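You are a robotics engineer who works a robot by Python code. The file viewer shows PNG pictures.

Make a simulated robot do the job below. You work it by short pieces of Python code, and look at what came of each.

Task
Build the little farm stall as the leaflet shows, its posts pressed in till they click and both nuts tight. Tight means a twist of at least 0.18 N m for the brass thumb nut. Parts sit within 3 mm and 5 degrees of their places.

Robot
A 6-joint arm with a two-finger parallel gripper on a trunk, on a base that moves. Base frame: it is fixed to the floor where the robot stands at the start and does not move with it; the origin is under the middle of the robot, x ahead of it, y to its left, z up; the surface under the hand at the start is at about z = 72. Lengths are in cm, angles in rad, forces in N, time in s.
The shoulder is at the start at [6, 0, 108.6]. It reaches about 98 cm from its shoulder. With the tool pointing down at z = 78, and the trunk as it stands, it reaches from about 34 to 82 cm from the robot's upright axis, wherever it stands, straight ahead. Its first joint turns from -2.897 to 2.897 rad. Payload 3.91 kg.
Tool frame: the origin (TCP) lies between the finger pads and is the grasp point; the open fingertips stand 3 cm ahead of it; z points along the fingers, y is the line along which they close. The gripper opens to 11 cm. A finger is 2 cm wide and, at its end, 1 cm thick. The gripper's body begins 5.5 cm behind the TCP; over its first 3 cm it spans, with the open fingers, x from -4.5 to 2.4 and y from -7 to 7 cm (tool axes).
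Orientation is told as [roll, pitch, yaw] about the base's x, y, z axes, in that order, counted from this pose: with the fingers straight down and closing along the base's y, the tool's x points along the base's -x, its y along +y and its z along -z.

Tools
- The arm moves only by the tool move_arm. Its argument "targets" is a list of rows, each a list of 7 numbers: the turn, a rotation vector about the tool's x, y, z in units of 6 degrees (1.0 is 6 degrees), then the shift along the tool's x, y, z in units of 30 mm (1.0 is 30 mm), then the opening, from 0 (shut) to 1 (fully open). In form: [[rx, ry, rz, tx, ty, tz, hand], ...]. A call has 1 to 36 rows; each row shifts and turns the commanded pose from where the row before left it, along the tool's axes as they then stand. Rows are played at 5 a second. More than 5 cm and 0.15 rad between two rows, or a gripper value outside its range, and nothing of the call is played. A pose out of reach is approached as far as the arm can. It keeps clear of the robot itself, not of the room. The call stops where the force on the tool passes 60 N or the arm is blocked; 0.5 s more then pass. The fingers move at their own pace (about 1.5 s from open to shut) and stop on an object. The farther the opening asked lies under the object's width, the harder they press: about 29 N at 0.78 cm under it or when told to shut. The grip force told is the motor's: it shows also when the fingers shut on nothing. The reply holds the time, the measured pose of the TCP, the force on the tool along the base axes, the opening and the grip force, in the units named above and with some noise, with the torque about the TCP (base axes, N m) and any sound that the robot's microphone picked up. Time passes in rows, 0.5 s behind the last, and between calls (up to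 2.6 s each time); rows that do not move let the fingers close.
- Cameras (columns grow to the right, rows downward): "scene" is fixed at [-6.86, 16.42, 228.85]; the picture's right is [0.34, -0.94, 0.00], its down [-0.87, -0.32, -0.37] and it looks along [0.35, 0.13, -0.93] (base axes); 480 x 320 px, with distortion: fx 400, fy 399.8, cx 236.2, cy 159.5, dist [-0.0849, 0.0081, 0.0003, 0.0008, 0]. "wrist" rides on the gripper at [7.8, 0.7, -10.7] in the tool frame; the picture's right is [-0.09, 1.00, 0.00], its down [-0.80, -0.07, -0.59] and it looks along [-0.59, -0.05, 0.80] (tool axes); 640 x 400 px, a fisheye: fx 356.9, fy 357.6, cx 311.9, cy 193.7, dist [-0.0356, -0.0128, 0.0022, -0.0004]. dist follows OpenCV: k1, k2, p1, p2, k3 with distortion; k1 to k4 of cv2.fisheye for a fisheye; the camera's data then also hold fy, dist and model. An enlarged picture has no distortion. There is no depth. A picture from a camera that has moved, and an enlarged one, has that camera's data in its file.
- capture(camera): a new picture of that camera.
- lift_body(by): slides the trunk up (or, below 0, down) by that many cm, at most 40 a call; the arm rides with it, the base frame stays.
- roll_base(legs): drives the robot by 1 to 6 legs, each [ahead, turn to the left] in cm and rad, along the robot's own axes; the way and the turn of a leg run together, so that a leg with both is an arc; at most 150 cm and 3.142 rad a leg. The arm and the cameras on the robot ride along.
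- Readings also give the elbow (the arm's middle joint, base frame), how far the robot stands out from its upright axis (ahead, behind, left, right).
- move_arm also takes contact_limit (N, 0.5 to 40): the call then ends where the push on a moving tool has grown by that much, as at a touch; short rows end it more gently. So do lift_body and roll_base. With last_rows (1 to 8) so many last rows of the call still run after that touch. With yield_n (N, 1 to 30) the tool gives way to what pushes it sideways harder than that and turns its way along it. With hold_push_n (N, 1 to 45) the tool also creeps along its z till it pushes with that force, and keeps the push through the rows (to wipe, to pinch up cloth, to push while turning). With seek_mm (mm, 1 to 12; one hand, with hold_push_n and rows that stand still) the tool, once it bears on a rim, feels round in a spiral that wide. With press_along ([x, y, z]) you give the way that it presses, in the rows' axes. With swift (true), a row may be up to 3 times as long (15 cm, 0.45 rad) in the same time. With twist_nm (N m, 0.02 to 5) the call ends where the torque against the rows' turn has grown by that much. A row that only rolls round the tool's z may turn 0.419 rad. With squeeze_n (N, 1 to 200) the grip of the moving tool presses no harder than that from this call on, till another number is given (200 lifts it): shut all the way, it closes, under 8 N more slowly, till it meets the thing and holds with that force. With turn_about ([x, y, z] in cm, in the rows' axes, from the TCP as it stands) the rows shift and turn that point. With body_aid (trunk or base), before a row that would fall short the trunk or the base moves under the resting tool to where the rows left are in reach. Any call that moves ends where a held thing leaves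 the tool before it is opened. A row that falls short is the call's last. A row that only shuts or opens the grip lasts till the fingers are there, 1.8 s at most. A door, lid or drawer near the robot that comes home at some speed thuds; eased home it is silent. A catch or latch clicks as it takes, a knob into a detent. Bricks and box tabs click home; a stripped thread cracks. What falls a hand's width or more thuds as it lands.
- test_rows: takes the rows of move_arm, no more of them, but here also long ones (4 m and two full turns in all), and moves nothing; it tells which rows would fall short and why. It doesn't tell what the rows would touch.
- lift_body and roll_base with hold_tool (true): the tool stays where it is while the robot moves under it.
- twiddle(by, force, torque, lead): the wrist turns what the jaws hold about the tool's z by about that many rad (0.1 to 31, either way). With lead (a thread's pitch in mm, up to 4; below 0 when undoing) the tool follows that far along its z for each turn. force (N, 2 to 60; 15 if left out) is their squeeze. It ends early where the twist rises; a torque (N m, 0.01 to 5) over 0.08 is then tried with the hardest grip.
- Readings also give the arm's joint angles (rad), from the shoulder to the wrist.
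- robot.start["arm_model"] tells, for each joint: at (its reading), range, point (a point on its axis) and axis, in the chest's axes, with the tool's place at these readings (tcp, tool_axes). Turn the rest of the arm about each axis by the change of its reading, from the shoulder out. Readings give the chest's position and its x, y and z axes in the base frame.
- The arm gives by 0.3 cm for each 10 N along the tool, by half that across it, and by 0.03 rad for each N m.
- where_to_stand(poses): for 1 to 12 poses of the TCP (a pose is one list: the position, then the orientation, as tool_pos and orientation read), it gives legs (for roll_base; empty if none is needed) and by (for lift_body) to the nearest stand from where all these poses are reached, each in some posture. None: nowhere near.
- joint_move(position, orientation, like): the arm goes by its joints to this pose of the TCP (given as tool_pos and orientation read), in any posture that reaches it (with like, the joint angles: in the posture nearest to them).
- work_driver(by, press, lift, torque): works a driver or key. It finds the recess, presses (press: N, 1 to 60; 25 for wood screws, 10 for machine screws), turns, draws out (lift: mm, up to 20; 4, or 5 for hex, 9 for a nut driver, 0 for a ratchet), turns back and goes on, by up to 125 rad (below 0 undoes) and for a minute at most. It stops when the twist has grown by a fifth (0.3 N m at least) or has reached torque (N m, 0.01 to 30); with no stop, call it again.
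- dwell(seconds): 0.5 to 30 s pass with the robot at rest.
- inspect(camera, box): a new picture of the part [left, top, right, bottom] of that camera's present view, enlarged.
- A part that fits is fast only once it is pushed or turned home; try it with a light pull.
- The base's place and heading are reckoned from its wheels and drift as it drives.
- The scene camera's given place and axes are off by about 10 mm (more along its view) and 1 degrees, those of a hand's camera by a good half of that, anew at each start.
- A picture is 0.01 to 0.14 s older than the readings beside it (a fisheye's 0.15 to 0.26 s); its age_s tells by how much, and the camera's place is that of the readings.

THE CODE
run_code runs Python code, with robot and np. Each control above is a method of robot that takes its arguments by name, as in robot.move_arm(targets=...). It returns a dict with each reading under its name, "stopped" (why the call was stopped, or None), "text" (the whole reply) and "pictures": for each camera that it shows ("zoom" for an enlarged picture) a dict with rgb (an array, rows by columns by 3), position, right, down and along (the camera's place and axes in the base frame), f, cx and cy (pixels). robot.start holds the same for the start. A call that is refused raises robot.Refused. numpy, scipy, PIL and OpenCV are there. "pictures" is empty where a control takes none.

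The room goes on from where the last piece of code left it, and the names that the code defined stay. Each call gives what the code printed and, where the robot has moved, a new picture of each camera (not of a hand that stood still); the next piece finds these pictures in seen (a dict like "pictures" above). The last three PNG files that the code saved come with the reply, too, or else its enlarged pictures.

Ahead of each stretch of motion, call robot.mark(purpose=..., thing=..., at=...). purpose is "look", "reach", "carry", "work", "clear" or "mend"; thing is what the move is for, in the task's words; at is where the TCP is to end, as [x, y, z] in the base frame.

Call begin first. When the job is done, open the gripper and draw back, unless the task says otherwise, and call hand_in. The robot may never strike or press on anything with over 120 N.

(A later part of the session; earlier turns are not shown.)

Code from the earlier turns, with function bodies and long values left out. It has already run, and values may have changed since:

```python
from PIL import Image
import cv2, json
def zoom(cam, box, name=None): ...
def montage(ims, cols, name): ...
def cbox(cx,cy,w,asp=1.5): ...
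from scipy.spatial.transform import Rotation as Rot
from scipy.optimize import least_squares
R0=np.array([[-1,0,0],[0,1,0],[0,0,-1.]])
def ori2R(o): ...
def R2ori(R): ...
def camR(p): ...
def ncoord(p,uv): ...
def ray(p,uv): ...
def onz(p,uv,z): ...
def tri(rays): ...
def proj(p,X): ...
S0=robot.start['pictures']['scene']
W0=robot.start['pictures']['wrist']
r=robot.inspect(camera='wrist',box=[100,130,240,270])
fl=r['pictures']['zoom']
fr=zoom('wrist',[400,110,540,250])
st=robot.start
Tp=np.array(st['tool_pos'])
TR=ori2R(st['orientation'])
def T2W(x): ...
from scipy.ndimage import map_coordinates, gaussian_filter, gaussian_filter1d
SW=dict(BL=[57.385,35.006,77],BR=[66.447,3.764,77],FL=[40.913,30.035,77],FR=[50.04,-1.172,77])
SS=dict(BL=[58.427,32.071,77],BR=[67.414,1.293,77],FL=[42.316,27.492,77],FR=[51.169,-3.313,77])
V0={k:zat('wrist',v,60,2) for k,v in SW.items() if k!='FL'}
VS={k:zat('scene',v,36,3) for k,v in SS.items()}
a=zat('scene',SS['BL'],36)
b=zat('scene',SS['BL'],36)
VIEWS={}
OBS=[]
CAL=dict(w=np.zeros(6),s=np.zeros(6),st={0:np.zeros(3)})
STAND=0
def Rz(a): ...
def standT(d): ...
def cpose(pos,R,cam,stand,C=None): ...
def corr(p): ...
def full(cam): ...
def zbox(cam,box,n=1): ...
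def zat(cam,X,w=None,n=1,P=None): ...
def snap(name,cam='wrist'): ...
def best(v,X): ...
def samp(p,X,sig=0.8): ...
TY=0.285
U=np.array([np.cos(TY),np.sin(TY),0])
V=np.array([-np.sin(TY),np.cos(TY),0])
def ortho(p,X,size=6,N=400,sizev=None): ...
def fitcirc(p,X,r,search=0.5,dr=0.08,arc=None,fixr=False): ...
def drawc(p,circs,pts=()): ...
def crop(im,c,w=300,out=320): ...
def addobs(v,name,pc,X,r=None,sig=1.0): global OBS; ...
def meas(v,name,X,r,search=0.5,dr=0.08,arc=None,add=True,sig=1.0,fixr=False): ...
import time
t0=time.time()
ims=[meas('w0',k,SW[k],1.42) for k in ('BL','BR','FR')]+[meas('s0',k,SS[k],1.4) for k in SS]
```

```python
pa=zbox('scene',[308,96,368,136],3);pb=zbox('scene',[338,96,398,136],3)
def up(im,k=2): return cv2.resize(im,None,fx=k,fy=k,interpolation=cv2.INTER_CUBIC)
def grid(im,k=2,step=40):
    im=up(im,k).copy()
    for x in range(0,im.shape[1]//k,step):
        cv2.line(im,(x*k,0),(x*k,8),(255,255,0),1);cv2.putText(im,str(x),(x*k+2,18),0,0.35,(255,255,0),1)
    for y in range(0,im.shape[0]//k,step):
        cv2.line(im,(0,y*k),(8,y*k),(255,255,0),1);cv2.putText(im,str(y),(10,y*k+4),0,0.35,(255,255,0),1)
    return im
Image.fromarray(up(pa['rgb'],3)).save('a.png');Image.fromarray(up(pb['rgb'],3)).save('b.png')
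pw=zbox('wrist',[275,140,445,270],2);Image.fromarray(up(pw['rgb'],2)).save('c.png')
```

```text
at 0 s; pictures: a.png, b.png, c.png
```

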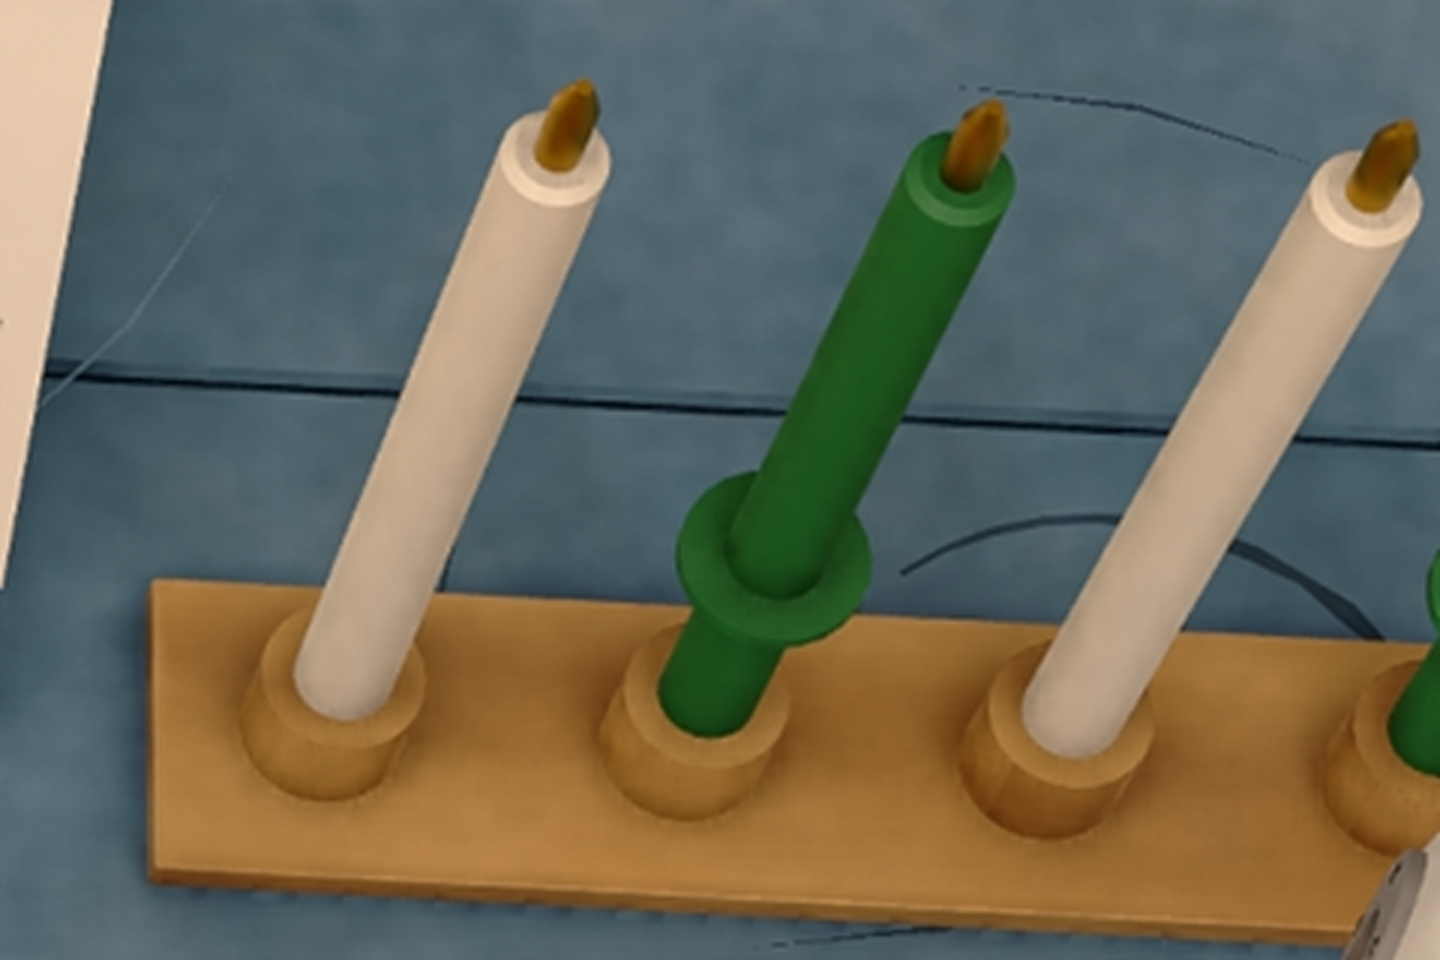

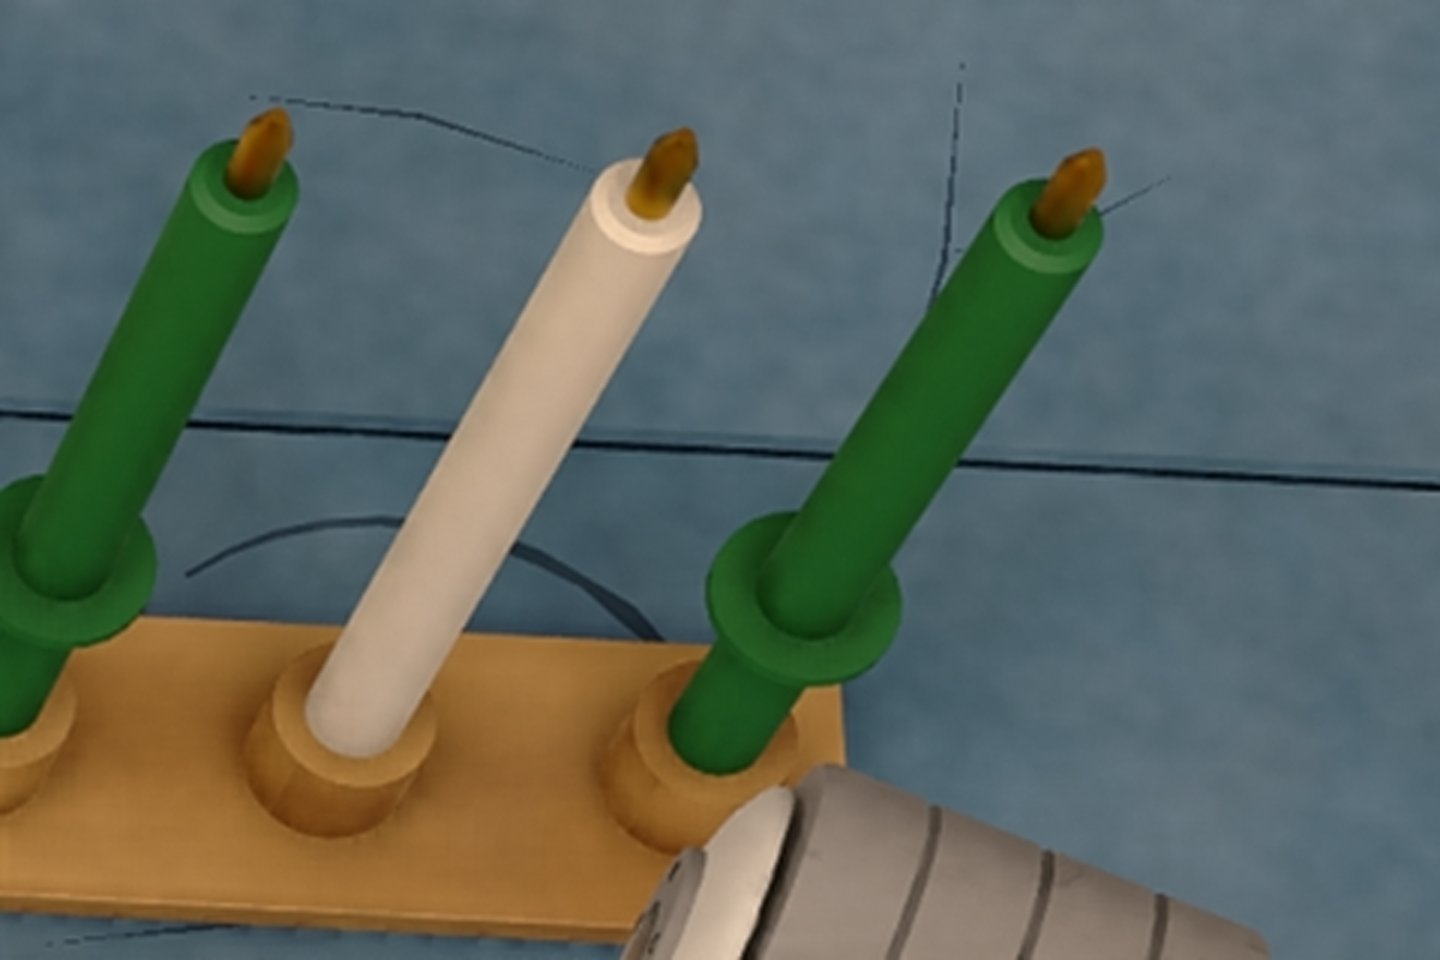

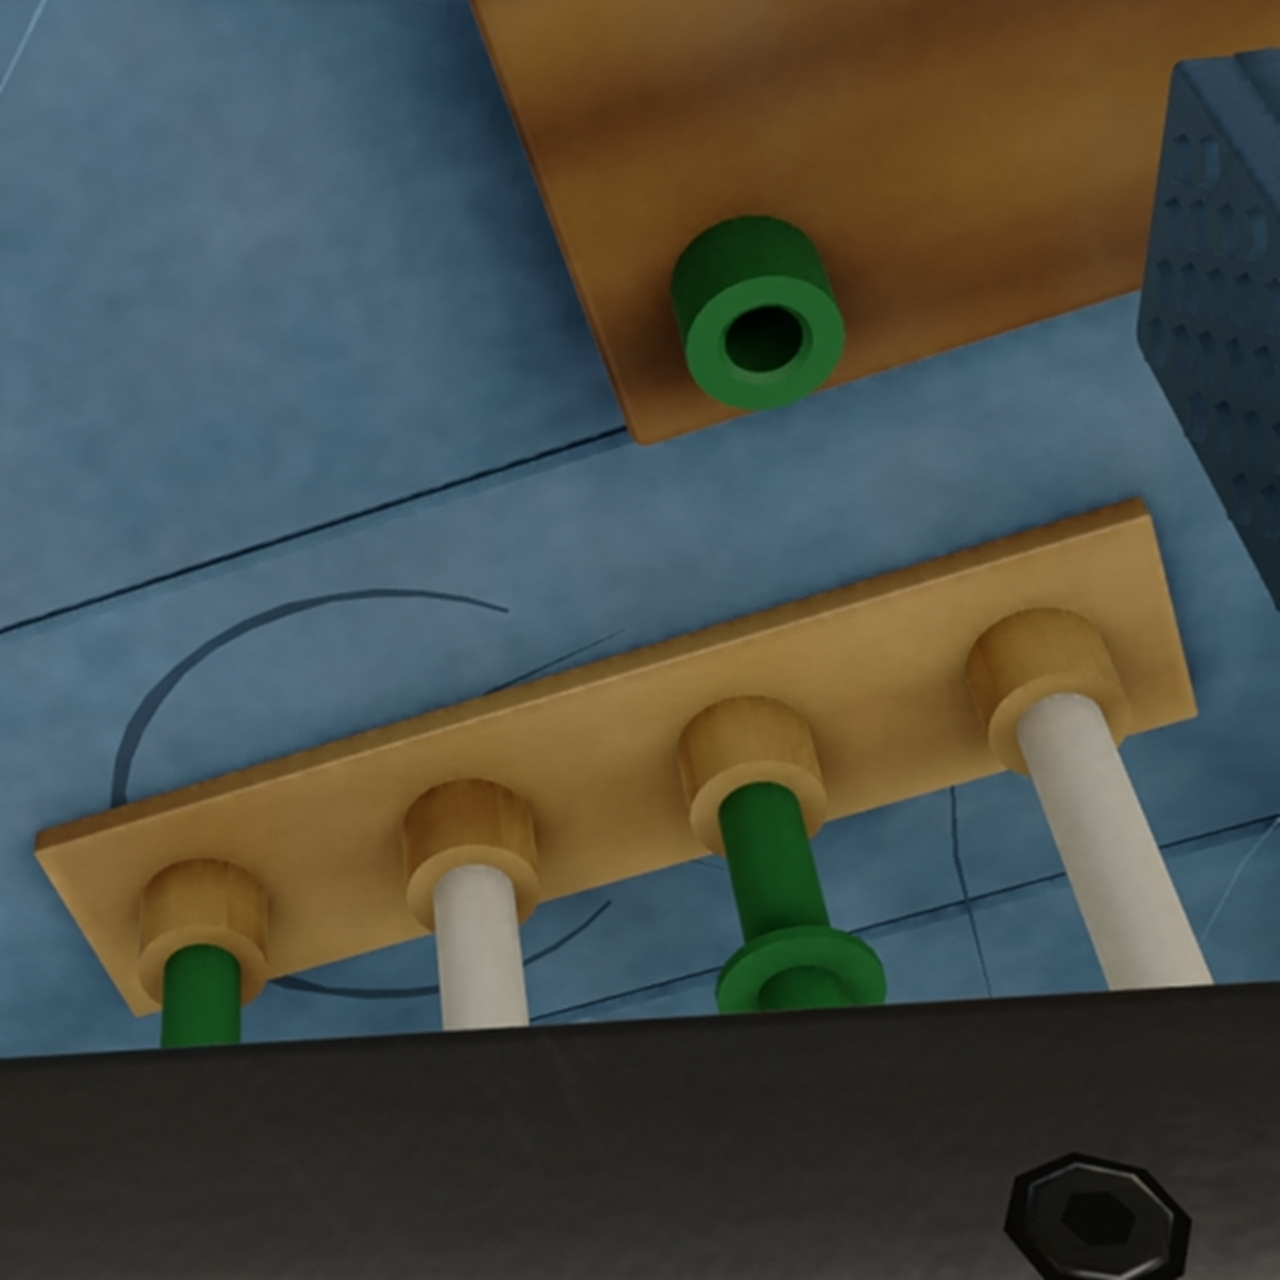

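```python
def u3(uv,k=3): return (np.array(uv)+0.5)/k-0.5
def height(p,uv,B):
    o,d=ray(p,uv); t=((B-o)[:2]@d[:2])/(d[:2]@d[:2]); X=o+t*d; return X[2],(X-B)[:2]
for b,t,tip in [((342,677),(556,158),(584,85)),((706,692),(960,178),(993,105)),((1071,714),(1366,198),(1406,125))]:
    B=onz(pa,u3(b),75.5);print(B,height(pa,u3(t),B),height(pa,u3(tip),B))
B=onz(pa,u3((706,692)),75.5);print('collar',height(pa,u3((775,555)),B),'rack top',height(pa,u3((683,746)),B))
def uv_(X): X=np.array(X);return np.array([X@U,X@V,X[2]])
for uv in [(211,118),(309,127)]: print('leaf bottom',uv_(onz(S0,uv,72)))
for uv in [(212,55),(319,64)]: print('leaf top',[uv_(onz(S0,uv,z)) for z in (85,90,95,100)])
print(proj(W0,onz(S0,(309,127),72)+[-1,2.5,0]))
print([uv_(onz(W0,(572,342),z)) for z in (85,90,95,100)])
zbox('scene',[290,50,380,135]);
```

```text
[78.952  8.233 75.5  ] (np.float64(94.02798204475314), array([0.021, 0.225])) (np.float64(96.31832482721128), array([0.026, 0.284]))
[80.923  1.926 75.5  ] (np.float64(93.89839147470855), array([0.033, 0.206])) (np.float64(96.18260256795423), array([0.044, 0.274]))
[82.758 -4.424 75.5  ] (np.float64(93.97911210910948), array([0.053, 0.229])) (np.float64(96.27737750748477), array([0.064, 0.281]))
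collar (np.float64(80.8086712610953), array([0.006, 0.039])) rack top (np.float64(73.38657201838419), array([-0.014, -0.083]))
leaf bottom [79.719 34.076 72.   ]
leaf bottom [78.084 -9.126 72.   ]
leaf top [array([103.846,  35.055,  85.   ]), array([100.168,  34.451,  90.   ]), array([96.49 , 33.847, 95.   ]), array([ 92.812,  33.244, 100.   ])]
leaf top [array([102.242, -11.488,  85.   ]), array([ 98.62 , -10.474,  90.   ]), array([94.998, -9.46 , 95.   ]), array([ 91.375,  -8.446, 100.   ])]
[[445.818 194.979]]
[array([131.527,  23.547,  85.   ]), array([116.704,  17.383,  90.   ]), array([101.881,  11.219,  95.   ]), array([ 87.057,   5.054, 100.   ])]
at 0 s; pictures: 140_zoom.png
```

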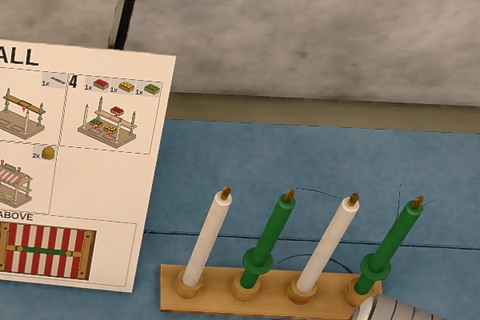

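```python
LAST={}
def show(r):
    global LAST
    LAST=r
    skip=('elbow','stands out','chest axes')
    print(' | '.join(l for l in r['text'].split('\n') if not l.startswith(skip)), '| stopped:',r['stopped'])
    return r
robot.mark(purpose='reach',thing='white post',at=[81.5,-2.0,92.3])
r=show(robot.roll_base(legs=[[8.5,0]]))
STAND=1;CAL['st'][1]=np.zeros(3)
snap('w1');P=VIEWS['w1']['P'];print(P['position'],P['right'],P['down'],P['along'])
for k in SW: SW[k][2]=77.5
SW.update(BL=[57.3,34.5,77.5],BR=[66.5,3.7,77.5],FR=[50.1,-1.15,77.5])
ims=[meas('w1',k,SW[k],1.40,search=0.9) for k in ('BL','BR')]
montage(ims,4,'a.png')
```

```text
t: 1.4 | tool_pos: [58.34, -3.78, 105.29] | orientation: [-0.001, -0.001, 0.001] | contact_force: [0.4, 0.2, -0.6] | ft_torque: [0.01, 0.06, -0.01] | grip_width: 11.0 | finger_force: 0.0 | joint angles: [0.086, 0.236, 0.0, 2.028, 0.0, 0.878, -0.086] | trunk travel left (down, up): [-51.1, 9.9] | robot x, y, heading: [8.87, -0.14, -0.002] | chest position: [8.68, 0.08, 108.51] | stopped: None
[ 50.56  -3.16 115.92] [ 0.088  0.996 -0.   ] [ 0.802 -0.071  0.592] [ 0.59  -0.052 -0.806]
w1 BL [57.291 34.175 77.5  ] r 1.383 err 0.021 ok 1.00 margin 123
w1 BR [66.4    3.594 77.5  ] r 1.395 err 0.004 ok 1.00 margin 143
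at 1 s; pictures: scene, wrist, a.png
```

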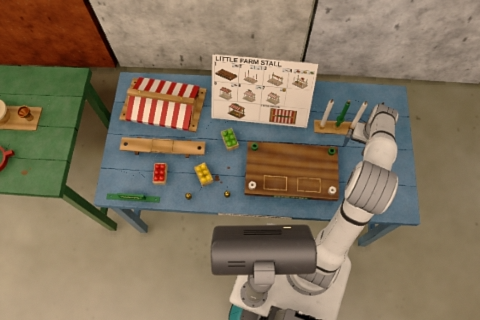

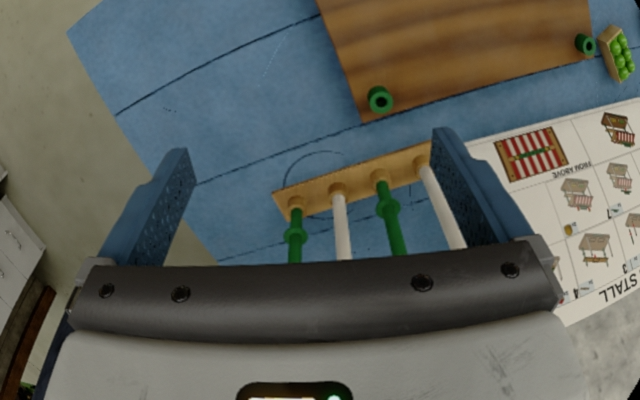

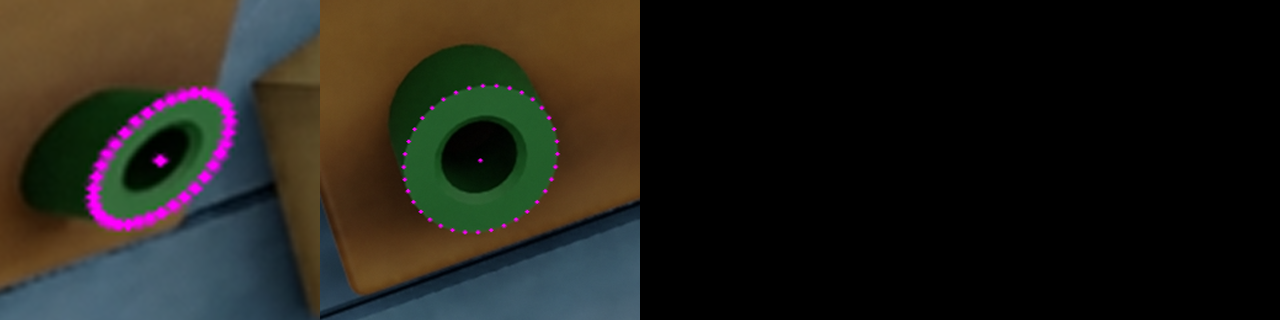

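```python
print(seen['wrist']['position'],full('wrist')['position'],seen['scene']['position'])
RK=dict(R1=[77.2,10.3,75.5],R2=[79.1,4.1,75.5],R3=[81.0,-2.1,75.5],R4=[82.9,-8.3,75.5])
ims=[]
for v in ('w0','w1'):
    for k in RK:
        o=VIEWS[v]['P']['position'];a=np.arctan2(o[1]-RK[k][1],o[0]-RK[k][0])
        ims.append(meas(v,k,RK[k],1.45,search=0.6,arc=(a-2.2,a+2.2),sig=2))
montage(ims,4,'a.png')

def path_rows(P0,Rs,g0,wps,v=20,w=0.7,acc=45,blend=3.0,hold=0):
    # wps: (pos, yaw or R, opening cm[, speed]); corners are rounded, speed eased in and out
    pts=[np.array(P0,float)]+[np.array(q[0],float) for q in wps]
    Rl=[Rs]+[ori2R([0,0,q[1]]) if np.isscalar(q[1]) else q[1] for q in wps]
    rv=[np.zeros(3)]
    for a,b in zip(Rl[:-1],Rl[1:]): rv.append(rv[-1]+Rot.from_matrix(b@a.T).as_rotvec())
    tl=[Rot.from_matrix(R@(Rz(x[2])@Rs).T).as_rotvec() for R,x in zip(Rl,rv)]
    gs=[g0]+[q[2] for q in wps];vs=[q[3] if len(q)>3 else v for q in wps]
    K=[np.r_[p,x[2],t,g] for p,x,t,g in zip(pts,rv,tl,gs)]
    D=[K[0]];VL=[vs[0]];cur=K[0]
    for i in range(1,len(K)):
        if i<len(K)-1:
            l1=np.linalg.norm(pts[i]-pts[i-1]);l2=np.linalg.norm(pts[i+1]-pts[i])
            bl=blend[i-1] if np.ndim(blend) else blend
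            b=min(bl,l1*.49,l2*.49);A=K[i]+(K[i-1]-K[i])*b/max(l1,1e-9);B=K[i]+(K[i+1]-K[i])*b/max(l2,1e-9)
        else: A=B=K[i]
        for t in np.linspace(0,1,101)[1:]: D.append(cur+(A-cur)*t);VL.append(vs[i-1])
        if i<len(K)-1:
            for t in np.linspace(0,1,31)[1:]: D.append((1-t)**2*A+2*t*(1-t)*K[i]+t*t*B);VL.append(min(max(vs[i-1],vs[i]),max(4,np.sqrt(acc*b))))
        cur=B
    D=np.array(D);VL=np.array(VL,float);dD=np.diff(D,axis=0)
    ds=np.maximum(np.linalg.norm(dD[:,:3],axis=1),np.linalg.norm(dD[:,3:7],axis=1)*v/w)+1e-9
    VL[0]=VL[-1]=0.5
    for i in range(1,len(VL)): VL[i]=min(VL[i],np.sqrt(VL[i-1]**2+2*acc*ds[i-1]))
    for i in range(len(VL)-2,-1,-1): VL[i]=min(VL[i],np.sqrt(VL[i+1]**2+2*acc*ds[i]))
    T=np.r_[0,np.cumsum(ds/((VL[1:]+VL[:-1])/2))];n=max(1,int(np.ceil(T[-1]/0.2)))
    Q=np.stack([np.interp(np.linspace(0,T[-1],n+1),T,D[:,j]) for j in range(8)],1)
    rows=[];Rp=Rs
    for a,b in zip(Q[:-1],Q[1:]):
        Rn=Rot.from_rotvec(b[4:7]).as_matrix()@Rz(b[3])@Rs
        rows.append([float(x) for x in np.r_[Rot.from_matrix(Rp.T@Rn).as_rotvec()/np.radians(6),Rp.T@(b[:3]-a[:3])/3,np.clip(b[7]/11,0,1)]]);Rp=Rn
    rows+=[[0,0,0,0,0,0,rows[-1][6]]]*hold
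    return rows,pts[-1],Rl[-1],gs[-1]
CMD=dict(p=np.array([58.33,-3.8,105.3]),R=ori2R([0,0,0]),g=11.0)
def go(wps,v=20,w=0.7,acc=45,blend=3.0,hold=0,test=False,**kw):
    rows,p,R,g=path_rows(CMD['p'],CMD['R'],CMD['g'],wps,v,w,acc,blend,hold)
    if test: print(len(rows),'rows',robot.test_rows(targets=rows)['text']);return rows
    r=show(robot.move_arm(targets=rows,**kw))
    CMD.update(p=p,R=R,g=g)
    print(len(rows),'rows; off aim',np.array(r['tool_pos'])-p,Rot.from_matrix(ori2R(r['orientation'])@R.T).as_rotvec())
    if r['stopped']: CMD.update(p=np.array(r['tool_pos']))
    return r
go([([81.0,-2.1,101.5],0,4.0)],test=True);
```

```text
[ 50.56  -3.16 115.92] [ 50.56  -3.16 115.92] [ -6.86  16.42 228.85]
w0 R1 [77.717 10.467 75.5  ] r 1.474 err 0.010 ok 1.00 margin 233
w0 R2 [79.624  4.251 75.5  ] r 1.474 err 0.004 ok 1.00 margin 210
w0 R3 [81.519 -1.975 75.5  ] r 1.473 err 0.005 ok 1.00 margin 225
w0 R4 [83.421 -8.195 75.5  ] r 1.470 err 0.006 ok 1.00 margin 171
w1 R1 [77.759 10.327 75.5  ] r 1.466 err 0.009 ok 1.00 margin 165
w1 R2 [79.623  4.139 75.5  ] r 1.463 err 0.005 ok 1.00 margin 120
w1 R3 [81.498 -2.048 75.5  ] r 1.464 err 0.006 ok 1.00 margin 192
w1 R4 [83.379 -8.226 75.5  ] r 1.466 err 0.006 ok 1.00 margin 237
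8 rows every row is in reach
at 1 s; pictures: scene, wrist, a.png
```

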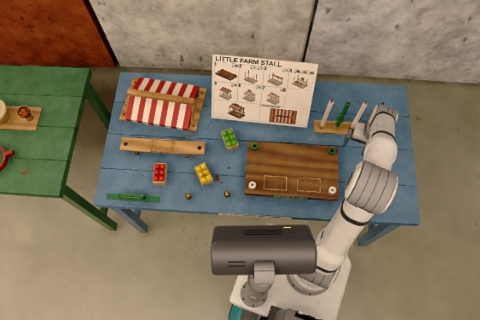

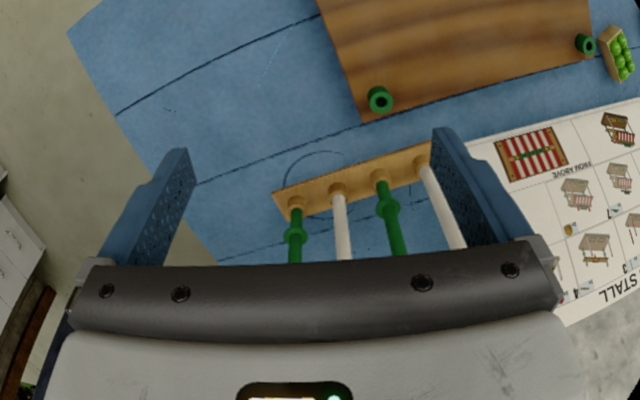

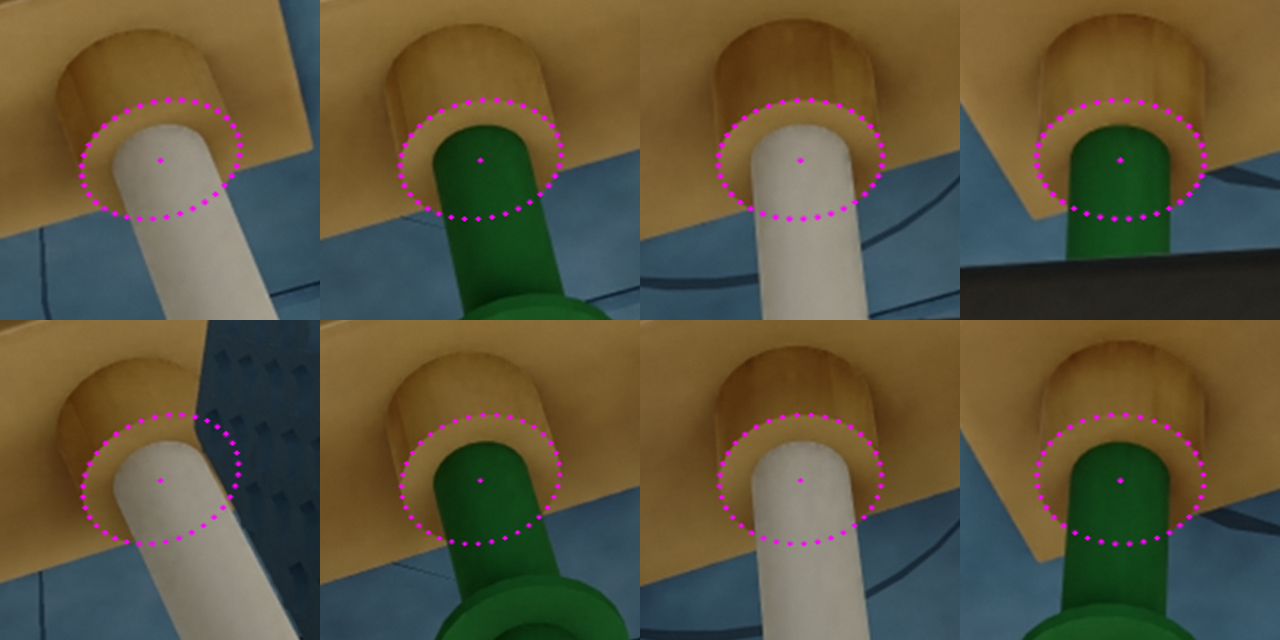

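```python
robot.mark(purpose='reach',thing='white post',at=[81.3,-2.05,92.3])
r=go([([81.2,-2.05,101.3],0,4.2)])
snap('w2');P=VIEWS['w2']['P'];VIEWS['w2']['r']=r;print(P['position'],P['right'],P['down'],P['along'])
pz=zbox('wrist',[200,30,430,260],2);Image.fromarray(up(pz['rgb'],2)).save('a.png')
```

```text
t: 3.9 | tool_pos: [81.17, -1.91, 101.34] | orientation: [-0.001, 0.001, -0.001] | contact_force: [-0.1, 0.8, -0.5] | ft_torque: [0.0, 0.0, 0.01] | grip_width: 4.12 | finger_force: 0.0 | joint angles: [0.03, 0.799, 0.0, 1.196, 0.0, 1.147, -0.03] | joints allow a turn about the tool's z of: [2.967, -2.967] | trunk travel left (down, up): [-51.1, 9.9] | robot x, y, heading: [8.87, -0.14, -0.002] | chest position: [8.52, 0.08, 108.58] | stopped: None
8 rows; off aim [-0.03  0.14  0.04] [-0.001  0.001 -0.001]
[ 73.36  -1.36 112.21] [0.088 0.996 0.   ] [ 0.802 -0.071  0.593] [ 0.591 -0.052 -0.805]
at 4 s; pictures: scene, wrist, a.png
```

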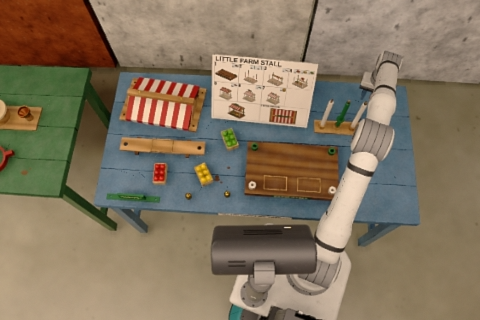

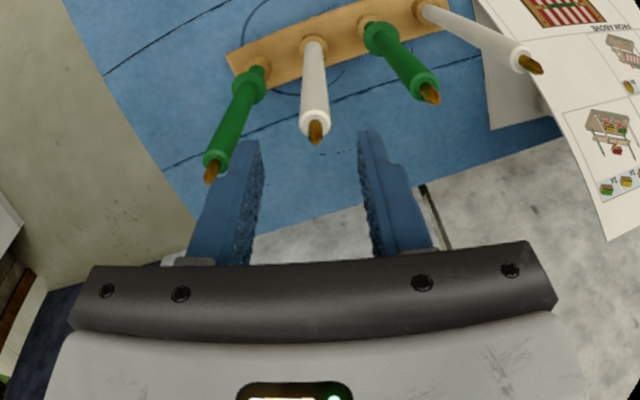

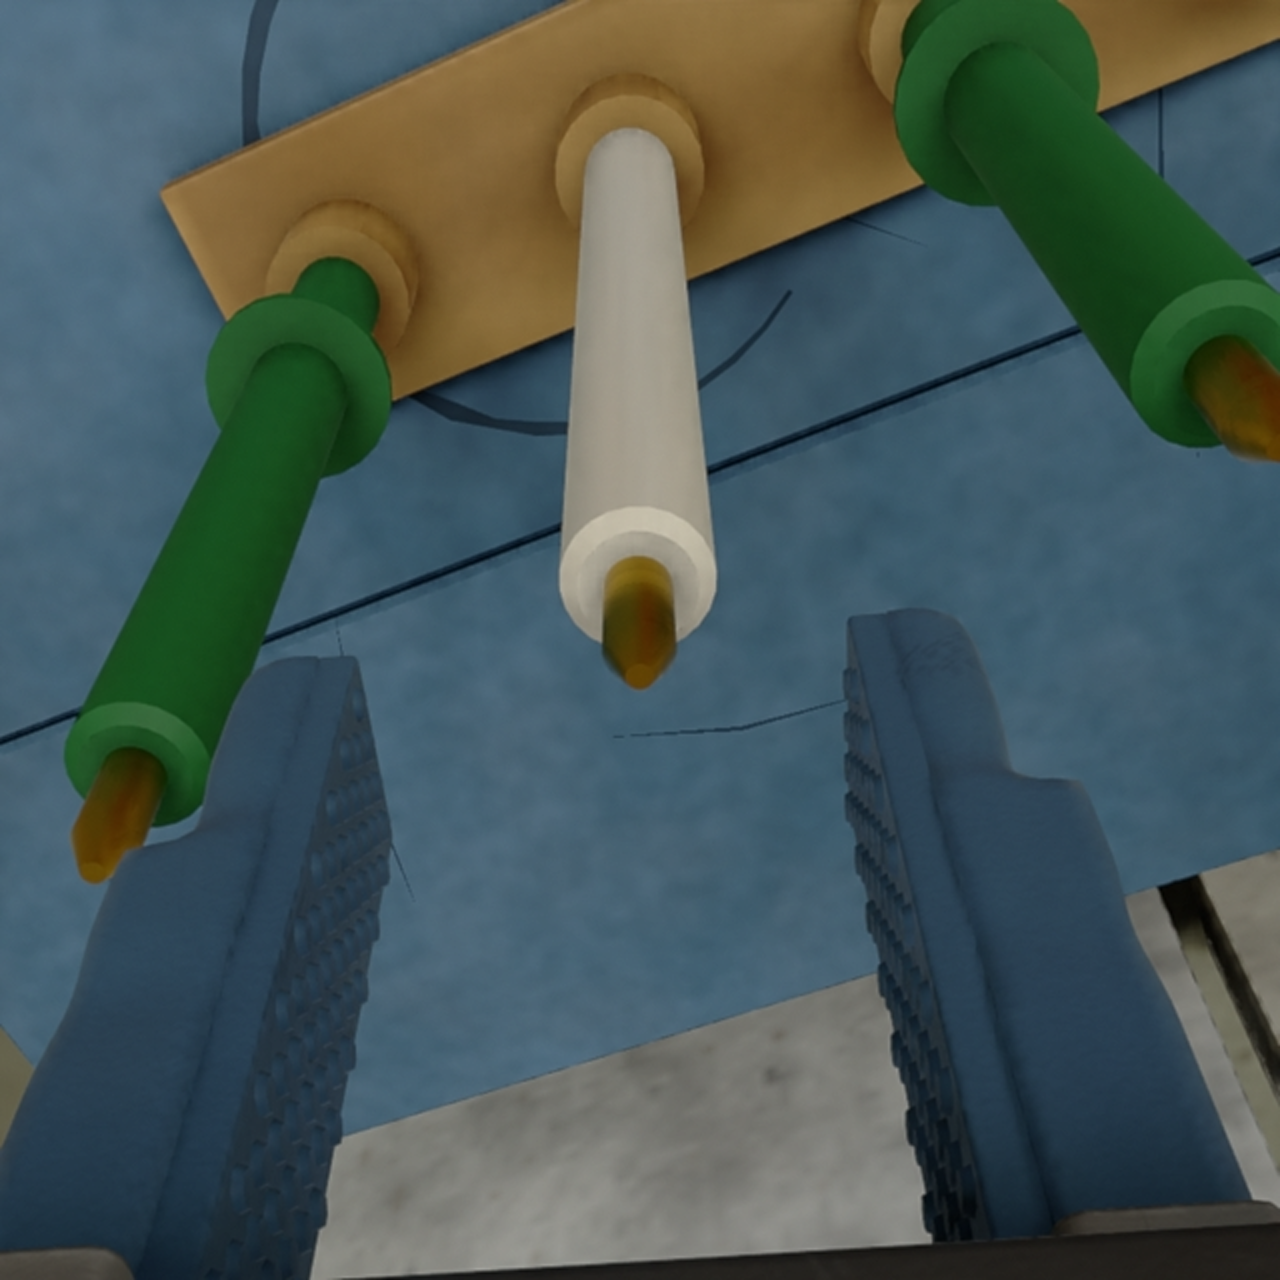

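```python
AM=robot.start['arm_model']
def FK(q):
    R=np.array(AM['tool_axes']).T;p=np.array(AM['tcp'])
    for j in range(6,-1,-1):
        a=np.array(AM['axis'][j]);
        if not a.any(): continue
        A=Rot.from_rotvec(a/np.linalg.norm(a)*(q[j]-AM['at'][j])).as_matrix();c=np.array(AM['point'][j]);p=A@(p-c)+c;R=A@R
    return p,R
print(FK(r['joint angles'])[0]+[8.58,0,108.57],FK(st['joint angles'])[0]+[8.58,0,108.57])
with np.printoptions(precision=4):
    for v in ('w0','w1','w2'): print(R0.T@camR(VIEWS[v]['P']))
ims=[]
def arcto(v,X,h):
    o=VIEWS[v]['P']['position'];a=np.arctan2(o[1]-X[1],o[0]-X[0]);return (a-h,a+h)
RK=dict(R1=[77.7,10.35,75.5],R2=[79.6,4.15,75.5],R3=[81.5,-2.05,75.5],R4=[83.4,-8.22,75.5])
for k in ('R3','R4'): ims.append(meas('w2',k,RK[k],1.465,search=0.4,arc=arcto('w2',RK[k],2.2 if k=='R3' else 1.5),sig=2))
for k in RK:
    X=RK[k][:2]+[93.8];ims.append(meas('w2','T'+k[1],X,0.9,search=0.5,dr=0.06,arc=arcto('w2',X,2.4)))
for k,X in zip(RK,([78.952,8.233],[80.923,1.926],[82.758,-4.424],[84.7,-10.75])):
    X=X+[75.5]
    if k!='R4': ims.append(meas('s0',k,X,1.465,search=0.3,arc=arcto('s0',X,2.0),sig=2))
    X=[X[0]+.03,X[1]+.22,93.8];ims.append(meas('s0','T'+k[1],X,0.9,search=0.25,dr=0.06,arc=arcto('s0',X,2.4),sig=2))
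montage(ims,5,'a.png')
```

```text
[ 81.113  -1.999 101.489] [ 58.306  -3.771 105.355]
[[-0.0878 -0.8019 -0.5909]
 [ 0.9961 -0.0704 -0.0526]
 [ 0.0006 -0.5933  0.805 ]]
[[-0.0881 -0.8025 -0.5901]
 [ 0.9961 -0.071  -0.0523]
 [ 0.0001 -0.5924  0.8056]]
[[-0.0881 -0.8021 -0.5907]
 [ 0.9961 -0.0711 -0.052 ]
 [-0.0003 -0.593   0.8052]]
w2 R3 [81.925 -1.933 75.5  ] r 1.476 err 0.004 ok 1.00 margin 168
w2 R4 [83.822 -8.17  75.5  ] r 1.480 err 0.004 ok 1.00 margin 216
w2 T1 [78.181 10.682 93.8  ] r 0.896 err 0.003 ok 1.00 margin 298
w2 T2 [80.098  4.38  93.8  ] r 0.895 err 0.003 ok 1.00 margin 179
w2 T3 [82.023 -1.922 93.8  ] r 0.899 err 0.003 ok 1.00 margin 156
w2 T4 [83.93  -8.244 93.8  ] r 0.894 err 0.003 ok 1.00 margin 225
s0 R1 [78.985  8.234 75.5  ] r 1.489 err 0.010 ok 1.00 margin 114
s0 T1 [79.107  8.466 93.8  ] r 0.902 err 0.006 ok 1.00 margin 141
s0 R2 [80.871  1.922 75.5  ] r 1.492 err 0.008 ok 1.00 margin 119
s0 T2 [81.005  2.131 93.8  ] r 0.896 err 0.008 ok 1.00 margin 137
s0 R3 [82.761 -4.403 75.5  ] r 1.494 err 0.007 ok 1.00 margin 98
s0 T3 [82.915 -4.222 93.8  ] r 0.903 err 0.008 ok 1.00 margin 141
s0 T4 [ 84.82  -10.576  93.8  ] r 0.899 err 0.008 ok 1.00 margin 156
at 4 s; pictures: a.png
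```

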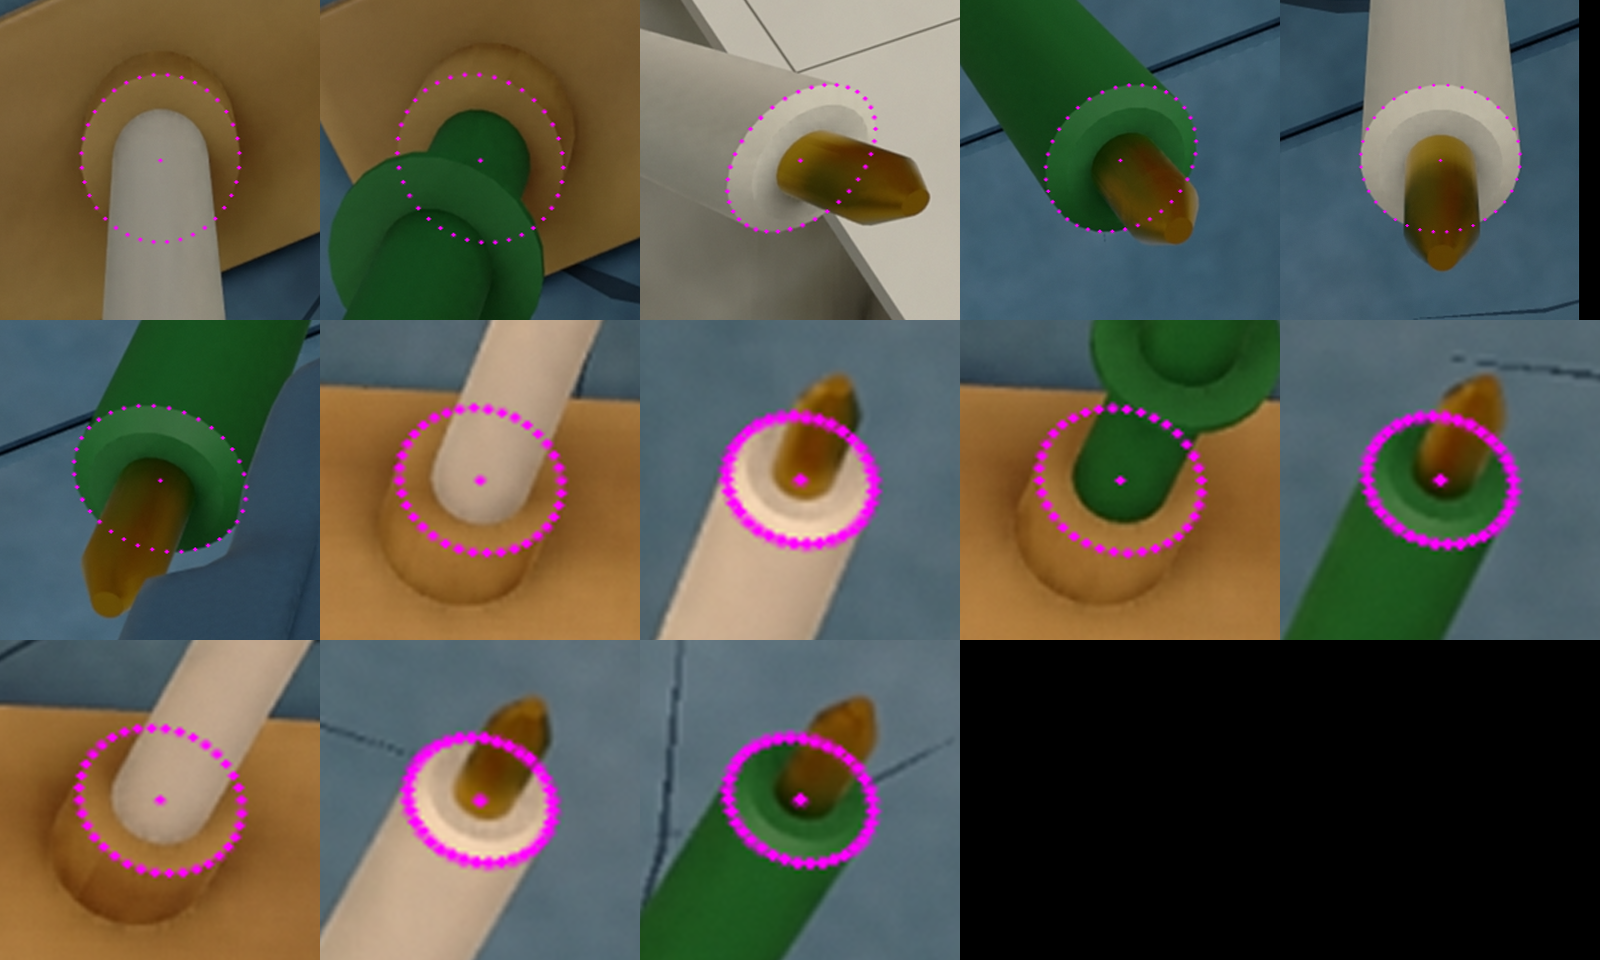

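```python
C0=np.array([7.77,0.70,-10.68])
M=np.mean([R0.T@camR(VIEWS[v]['P']) for v in ('w0','w1','w2')],0);u_,s_,vt_=np.linalg.svd(M);RC0=u_@vt_
def settool(v,ests):
    P=VIEWS[v]['P'];P.setdefault('pos0',np.array(P['position']))
    Rt=camR(P)@RC0.T;e=[P['pos0']-Rt@C0]+[np.array(x,float) for x in ests];t=np.mean(e,0)
    VIEWS[v]['tool']=(t,Rt)
    for p in [P]+VIEWS[v]['tiles']: p['position']=t+Rt@C0
    return np.array(e)-t
print(settool('w0',[[49.76,-3.82,105.32],[49.75,-3.76,105.35]]))
print(settool('w1',[[58.34,-3.78,105.29],[58.33,-3.76,105.35]]))
print(settool('w2',[[81.17,-1.91,101.34],[81.14,-1.99,101.48]]))
pz['position']=VIEWS['w2']['P']['position']
def unit(p,uv): n=np.r_[ncoord(p,uv)[0],1];return n/np.linalg.norm(n)
FO=[(unit(fl,(430,117)),1,-1,11),(unit(fl,(474,250)),-1,-1,11),(unit(fr,(129,143)),1,1,11),(unit(fr,(110,274)),-1,1,11),
    (unit(pz,u3((357,657),2)),1,-1,4.15),(unit(pz,u3((392,840),2)),-1,-1,4.15),(unit(pz,u3((848,617),2)),1,1,4.15)]
LM={k:np.array(v,float) for k,v in {**SW,**RK}.items()}
for i in '1234': LM['T'+i]=np.r_[LM['R'+i][:2],93.8]
GR={**{k:'sock' for k in SW},**{k:'rack' for k in RK},**{'T'+i:'post' for i in '1234'}}
RAD=dict(sock=1.4,rack=1.475,post=0.9)
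def cons0(L,Rd):
    e=[]
    for a in ('BR','FL','FR'): e.append((L[a][2]-L['BL'][2])/0.01)
    e+=list((L['BL']-L['BR']-L['FL']+L['FR'])[:2]/0.01);e.append((L['BL']-L['BR'])@(L['BL']-L['FL'])/32/0.01)
    for i in '234': e+=[(L['R'+i][2]-L['R1'][2])/0.01,(L['T'+i][2]-L['T1'][2])/0.01]
    for i in '1234': e+=list((L['T'+i]-L['R'+i])[:2]/0.03)
    return e
CONS=[cons0]
def BA(verbose=True):
    names=sorted(LM);gs=sorted(RAD);vs=sorted({o['v'] for o in OBS if VIEWS[o['v']]['P']['cam']=='wrist'});sts=[s for s in CAL['st'] if s!=1]
    CR={v:(np.array(VIEWS[v]['P']['position'],float),camR(VIEWS[v]['P'])) for v in {o['v'] for o in OBS}}
    def unpack(x):
        C=dict(w=x[:6],s=x[6:12],st={1:np.zeros(3)});F=x[12:15];i=15
        for s in sts: C['st'][s]=x[i:i+3];i+=3
        L={};Rd={};N={}
        for n in names: L[n]=x[i:i+3];i+=3
        for g in gs: Rd[g]=x[i];i+=1
        for v in vs: N[v]=x[i:i+6];i+=6
        return C,F,L,Rd,N
    def res(x,rep=False):
        C,F,L,Rd,N=unpack(x);e=[]
        e+=list(C['w']/[.5,.5,.7,.01,.01,.01])+list(C['s']/[1,1,2,.017,.017,.017])+list((F-[1,0,3])/[.06,.06,.06])
        for s in sts: e+=list(C['st'][s]/([.15,.15,.003] if s==0 else [2,2,.04]))
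        for v in vs: e+=list(N[v]/[.05,.05,.05,.0005,.0005,.0005])
        PO={}
        for v,(p,R) in CR.items():
            if v in N: p=p+N[v][:3];R=Rot.from_rotvec(N[v][3:]).as_matrix()@R
            PO[v]=cpose(p,R,VIEWS[v]['P']['cam'],VIEWS[v]['P']['stand'],C)
        for o in OBS:
            p,R=PO[o['v']];c=(L[o['n']]-p)@R;d=np.linalg.norm(c);s=o['sig']*(0.012 if d>100 else 0.005+0.0003*d)
            ee=(c-o['d']*d);e+=list(ee/s);er=0
            if o['ar'] and o['n'] in GR: er=o['ar']*d-Rd[GR[o['n']]];e.append(er/(o['sig']*(0.012 if d>100 else 0.004)))
            if rep and np.linalg.norm(ee)>2.5*s: print('  big',o['v'],o['n'],ee,round(er,3))
        p,R=cpose(C0,RC0,'wrist',1,C)
        for d,sx,sy,g in FO:
            c=(np.array([sx*F[0],sy*(g/2+F[1]),F[2]])-p)@R;ee=c-d*np.linalg.norm(c);e+=list(ee/0.04)
            if rep and np.linalg.norm(ee)>.06: print('  finger',ee)
        for f in CONS: e+=f(L,Rd)
        return np.array(e)
    x0=np.r_[CAL['w'],CAL['s'],1,0,3,np.concatenate([CAL['st'][s] for s in sts]),np.concatenate([LM[n] for n in names]),[RAD[g] for g in gs],np.zeros(6*len(vs))]
    so=least_squares(res,x0,loss='soft_l1',f_scale=2,x_scale='jac')
    C,F,L,Rd,N=unpack(so.x);sd=unpack(np.sqrt(np.diag(np.linalg.pinv(so.jac.T@so.jac))))
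    CAL.update(C);LM.update(L);RAD.update(Rd);res(so.x,True)
    for v in vs: VIEWS[v]['N']=N[v]
    print('cost',round(so.cost,1),'n',len(so.fun)-len(x0),'\nw',C['w'][:3],C['w'][3:]*57.3,'+-',sd[0]['w'][:3],sd[0]['w'][3:]*57.3,'\ns',C['s'][:3],C['s'][3:]*57.3,'+-',sd[0]['s'][:3],'\nst',C['st'],'F',F,{k:round(v,3) for k,v in Rd.items()})
    for n in (names if verbose is True else verbose or []): print(n,L[n],'+-',sd[2][n])
    print({v:N[v][:3] for v in vs[-6:]})
BA()
print(np.linalg.norm(LM['BL']-LM['BR']),np.linalg.norm(LM['BL']-LM['FL']),np.linalg.norm(LM['R1']-LM['R4'])/3)
```

```text
[[ 0.013  0.017  0.032]
 [-0.002 -0.039 -0.031]
 [-0.012  0.021 -0.001]]
[[-0.007 -0.06  -0.056]
 [ 0.009  0.02  -0.002]
 [-0.001  0.04   0.058]]
[[-0.016 -0.07   0.081]
 [ 0.023  0.075 -0.11 ]
 [-0.007 -0.005  0.03 ]]
cost 9.5 n 122 
w [ 0.043 -0.071 -0.142] [0.089 0.133 0.056] +- [0.03  0.051 0.138] [0.111 0.093 0.116] 
s [ 0.518 -0.192 -0.658] [-0.204 -1.098 -0.303] +- [0.294 0.375 0.52 ] 
st {1: array([0., 0., 0.]), 0: array([0.061, 0.022, 0.   ])} F [0.965 0.065 3.001] {'post': np.float64(0.895), 'rack': np.float64(1.492), 'sock': np.float64(1.392)}
BL [57.089 34.434 77.777] +- [0.122 0.153 0.208]
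BR [66.175  3.82  77.778] +- [0.088 0.051 0.208]
FL [40.825 29.608 77.778] +- [0.134 0.154 0.208]
FR [49.91  -1.006 77.777] +- [0.096 0.067 0.208]
R1 [78.035 10.836 74.975] +- [0.1   0.069 0.216]
R2 [79.943  4.537 74.975] +- [0.1   0.057 0.216]
R3 [81.854 -1.757 74.975] +- [0.102 0.054 0.216]
R4 [83.762 -8.054 74.975] +- [0.107 0.063 0.216]
T1 [78.026 10.841 93.779] +- [0.097 0.069 0.153]
T2 [79.94   4.536 93.778] +- [0.097 0.055 0.153]
T3 [81.856 -1.761 93.779] +- [0.1   0.051 0.153]
T4 [83.756 -8.063 93.778] +- [0.105 0.059 0.153]
{'w0': array([ 0.007,  0.002, -0.027]), 'w1': array([-0.005,  0.013,  0.066]), 'w2': array([-0.003, -0.015, -0.032])}
31.93403643562462 16.964498032919845 6.579826964921949
at 4 s; pictures: none, as the robot has not moved
```

```python
def cons1(L,Rd): return [(np.linalg.norm(L['BL']-L['BR'])-32)/0.02,(np.linalg.norm(L['BL']-L['FL'])-17)/0.02]
CONS.append(cons1);BA(['BL','BR','FL','FR','R3','T3'])
CMD['p']=np.array([81.17,-2.0,101.38])
T=LM['T3']
robot.mark(purpose='reach',thing='white post',at=[float(T[0]),float(T[1]),92.2])
r=go([([T[0],T[1],99.0],0,4.2),([T[0],T[1],92.2],0,3.0)],v=12,blend=1.2)
def grip(g,**kw):
    r=show(robot.move_arm(targets=[[0,0,0,0,0,0,g/11]],**kw));CMD['g']=g;return r
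r=grip(0)
pz=zbox('wrist',[200,30,430,260],2);Image.fromarray(up(pz['rgb'],2)).save('a.png')
```

```text
cost 9.6 n 124 
w [ 0.043 -0.066 -0.14 ] [0.11  0.132 0.056] +- [0.03  0.049 0.138] [0.097 0.092 0.116] 
s [ 0.456 -0.226 -0.915] [-0.223 -1.105 -0.294] +- [0.27  0.333 0.187] 
st {1: array([0., 0., 0.]), 0: array([0.034, 0.02 , 0.   ])} F [0.965 0.064 3.001] {'post': np.float64(0.897), 'rack': np.float64(1.494), 'sock': np.float64(1.394)}
BL [57.082 34.509 77.695] +- [0.121 0.059 0.14 ]
BR [66.184  3.831 77.696] +- [0.086 0.046 0.139]
FL [40.786 29.674 77.696] +- [0.113 0.087 0.14 ]
FR [49.886 -1.003 77.695] +- [0.084 0.067 0.14 ]
R3 [81.882 -1.757 74.894] +- [0.088 0.054 0.15 ]
T3 [81.885 -1.76  93.747] +- [0.085 0.051 0.141]
{'w0': array([ 0.004,  0.002, -0.026]), 'w1': array([-0.015,  0.012,  0.063]), 'w2': array([ 0.011, -0.013, -0.03 ])}
t: 5.5 | tool_pos: [81.89, -1.79, 92.18] | orientation: [0.0, 0.003, 0.0] | contact_force: [0.0, 0.6, 0.1] | ft_torque: [0.01, 0.0, -0.02] | grip_width: 3.17 | finger_force: 0.0 | joint angles: [0.026, 0.929, 0.0, 1.215, 0.0, 1.004, -0.026] | joints allow a turn about the tool's z of: [2.967, -2.967] | trunk travel left (down, up): [-51.1, 9.9] | robot x, y, heading: [8.87, -0.14, -0.002] | chest position: [8.54, 0.07, 108.58] | stopped: None
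6 rows; off aim [ 0.005 -0.03  -0.02 ] [0.    0.003 0.   ]
t: 6.3 | tool_pos: [81.83, -1.74, 92.19] | orientation: [0.0, 0.005, 0.0] | contact_force: [0.1, 0.8, 0.2] | mean force: [0.13, -0.12, 0.26] | ft_torque: [0.02, 0.0, 0.01] | grip_width: 1.68 | finger_force: 28.7 | joint angles: [0.028, 0.927, 0.0, 1.215, 0.0, 1.004, -0.026] | joints allow a turn about the tool's z of: [2.967, -2.967] | trunk travel left (down, up): [-51.1, 9.9] | robot x, y, heading: [8.87, -0.14, -0.002] | chest position: [8.53, 0.07, 108.58] | stopped: None
at 6 s; pictures: scene, wrist, a.png
```

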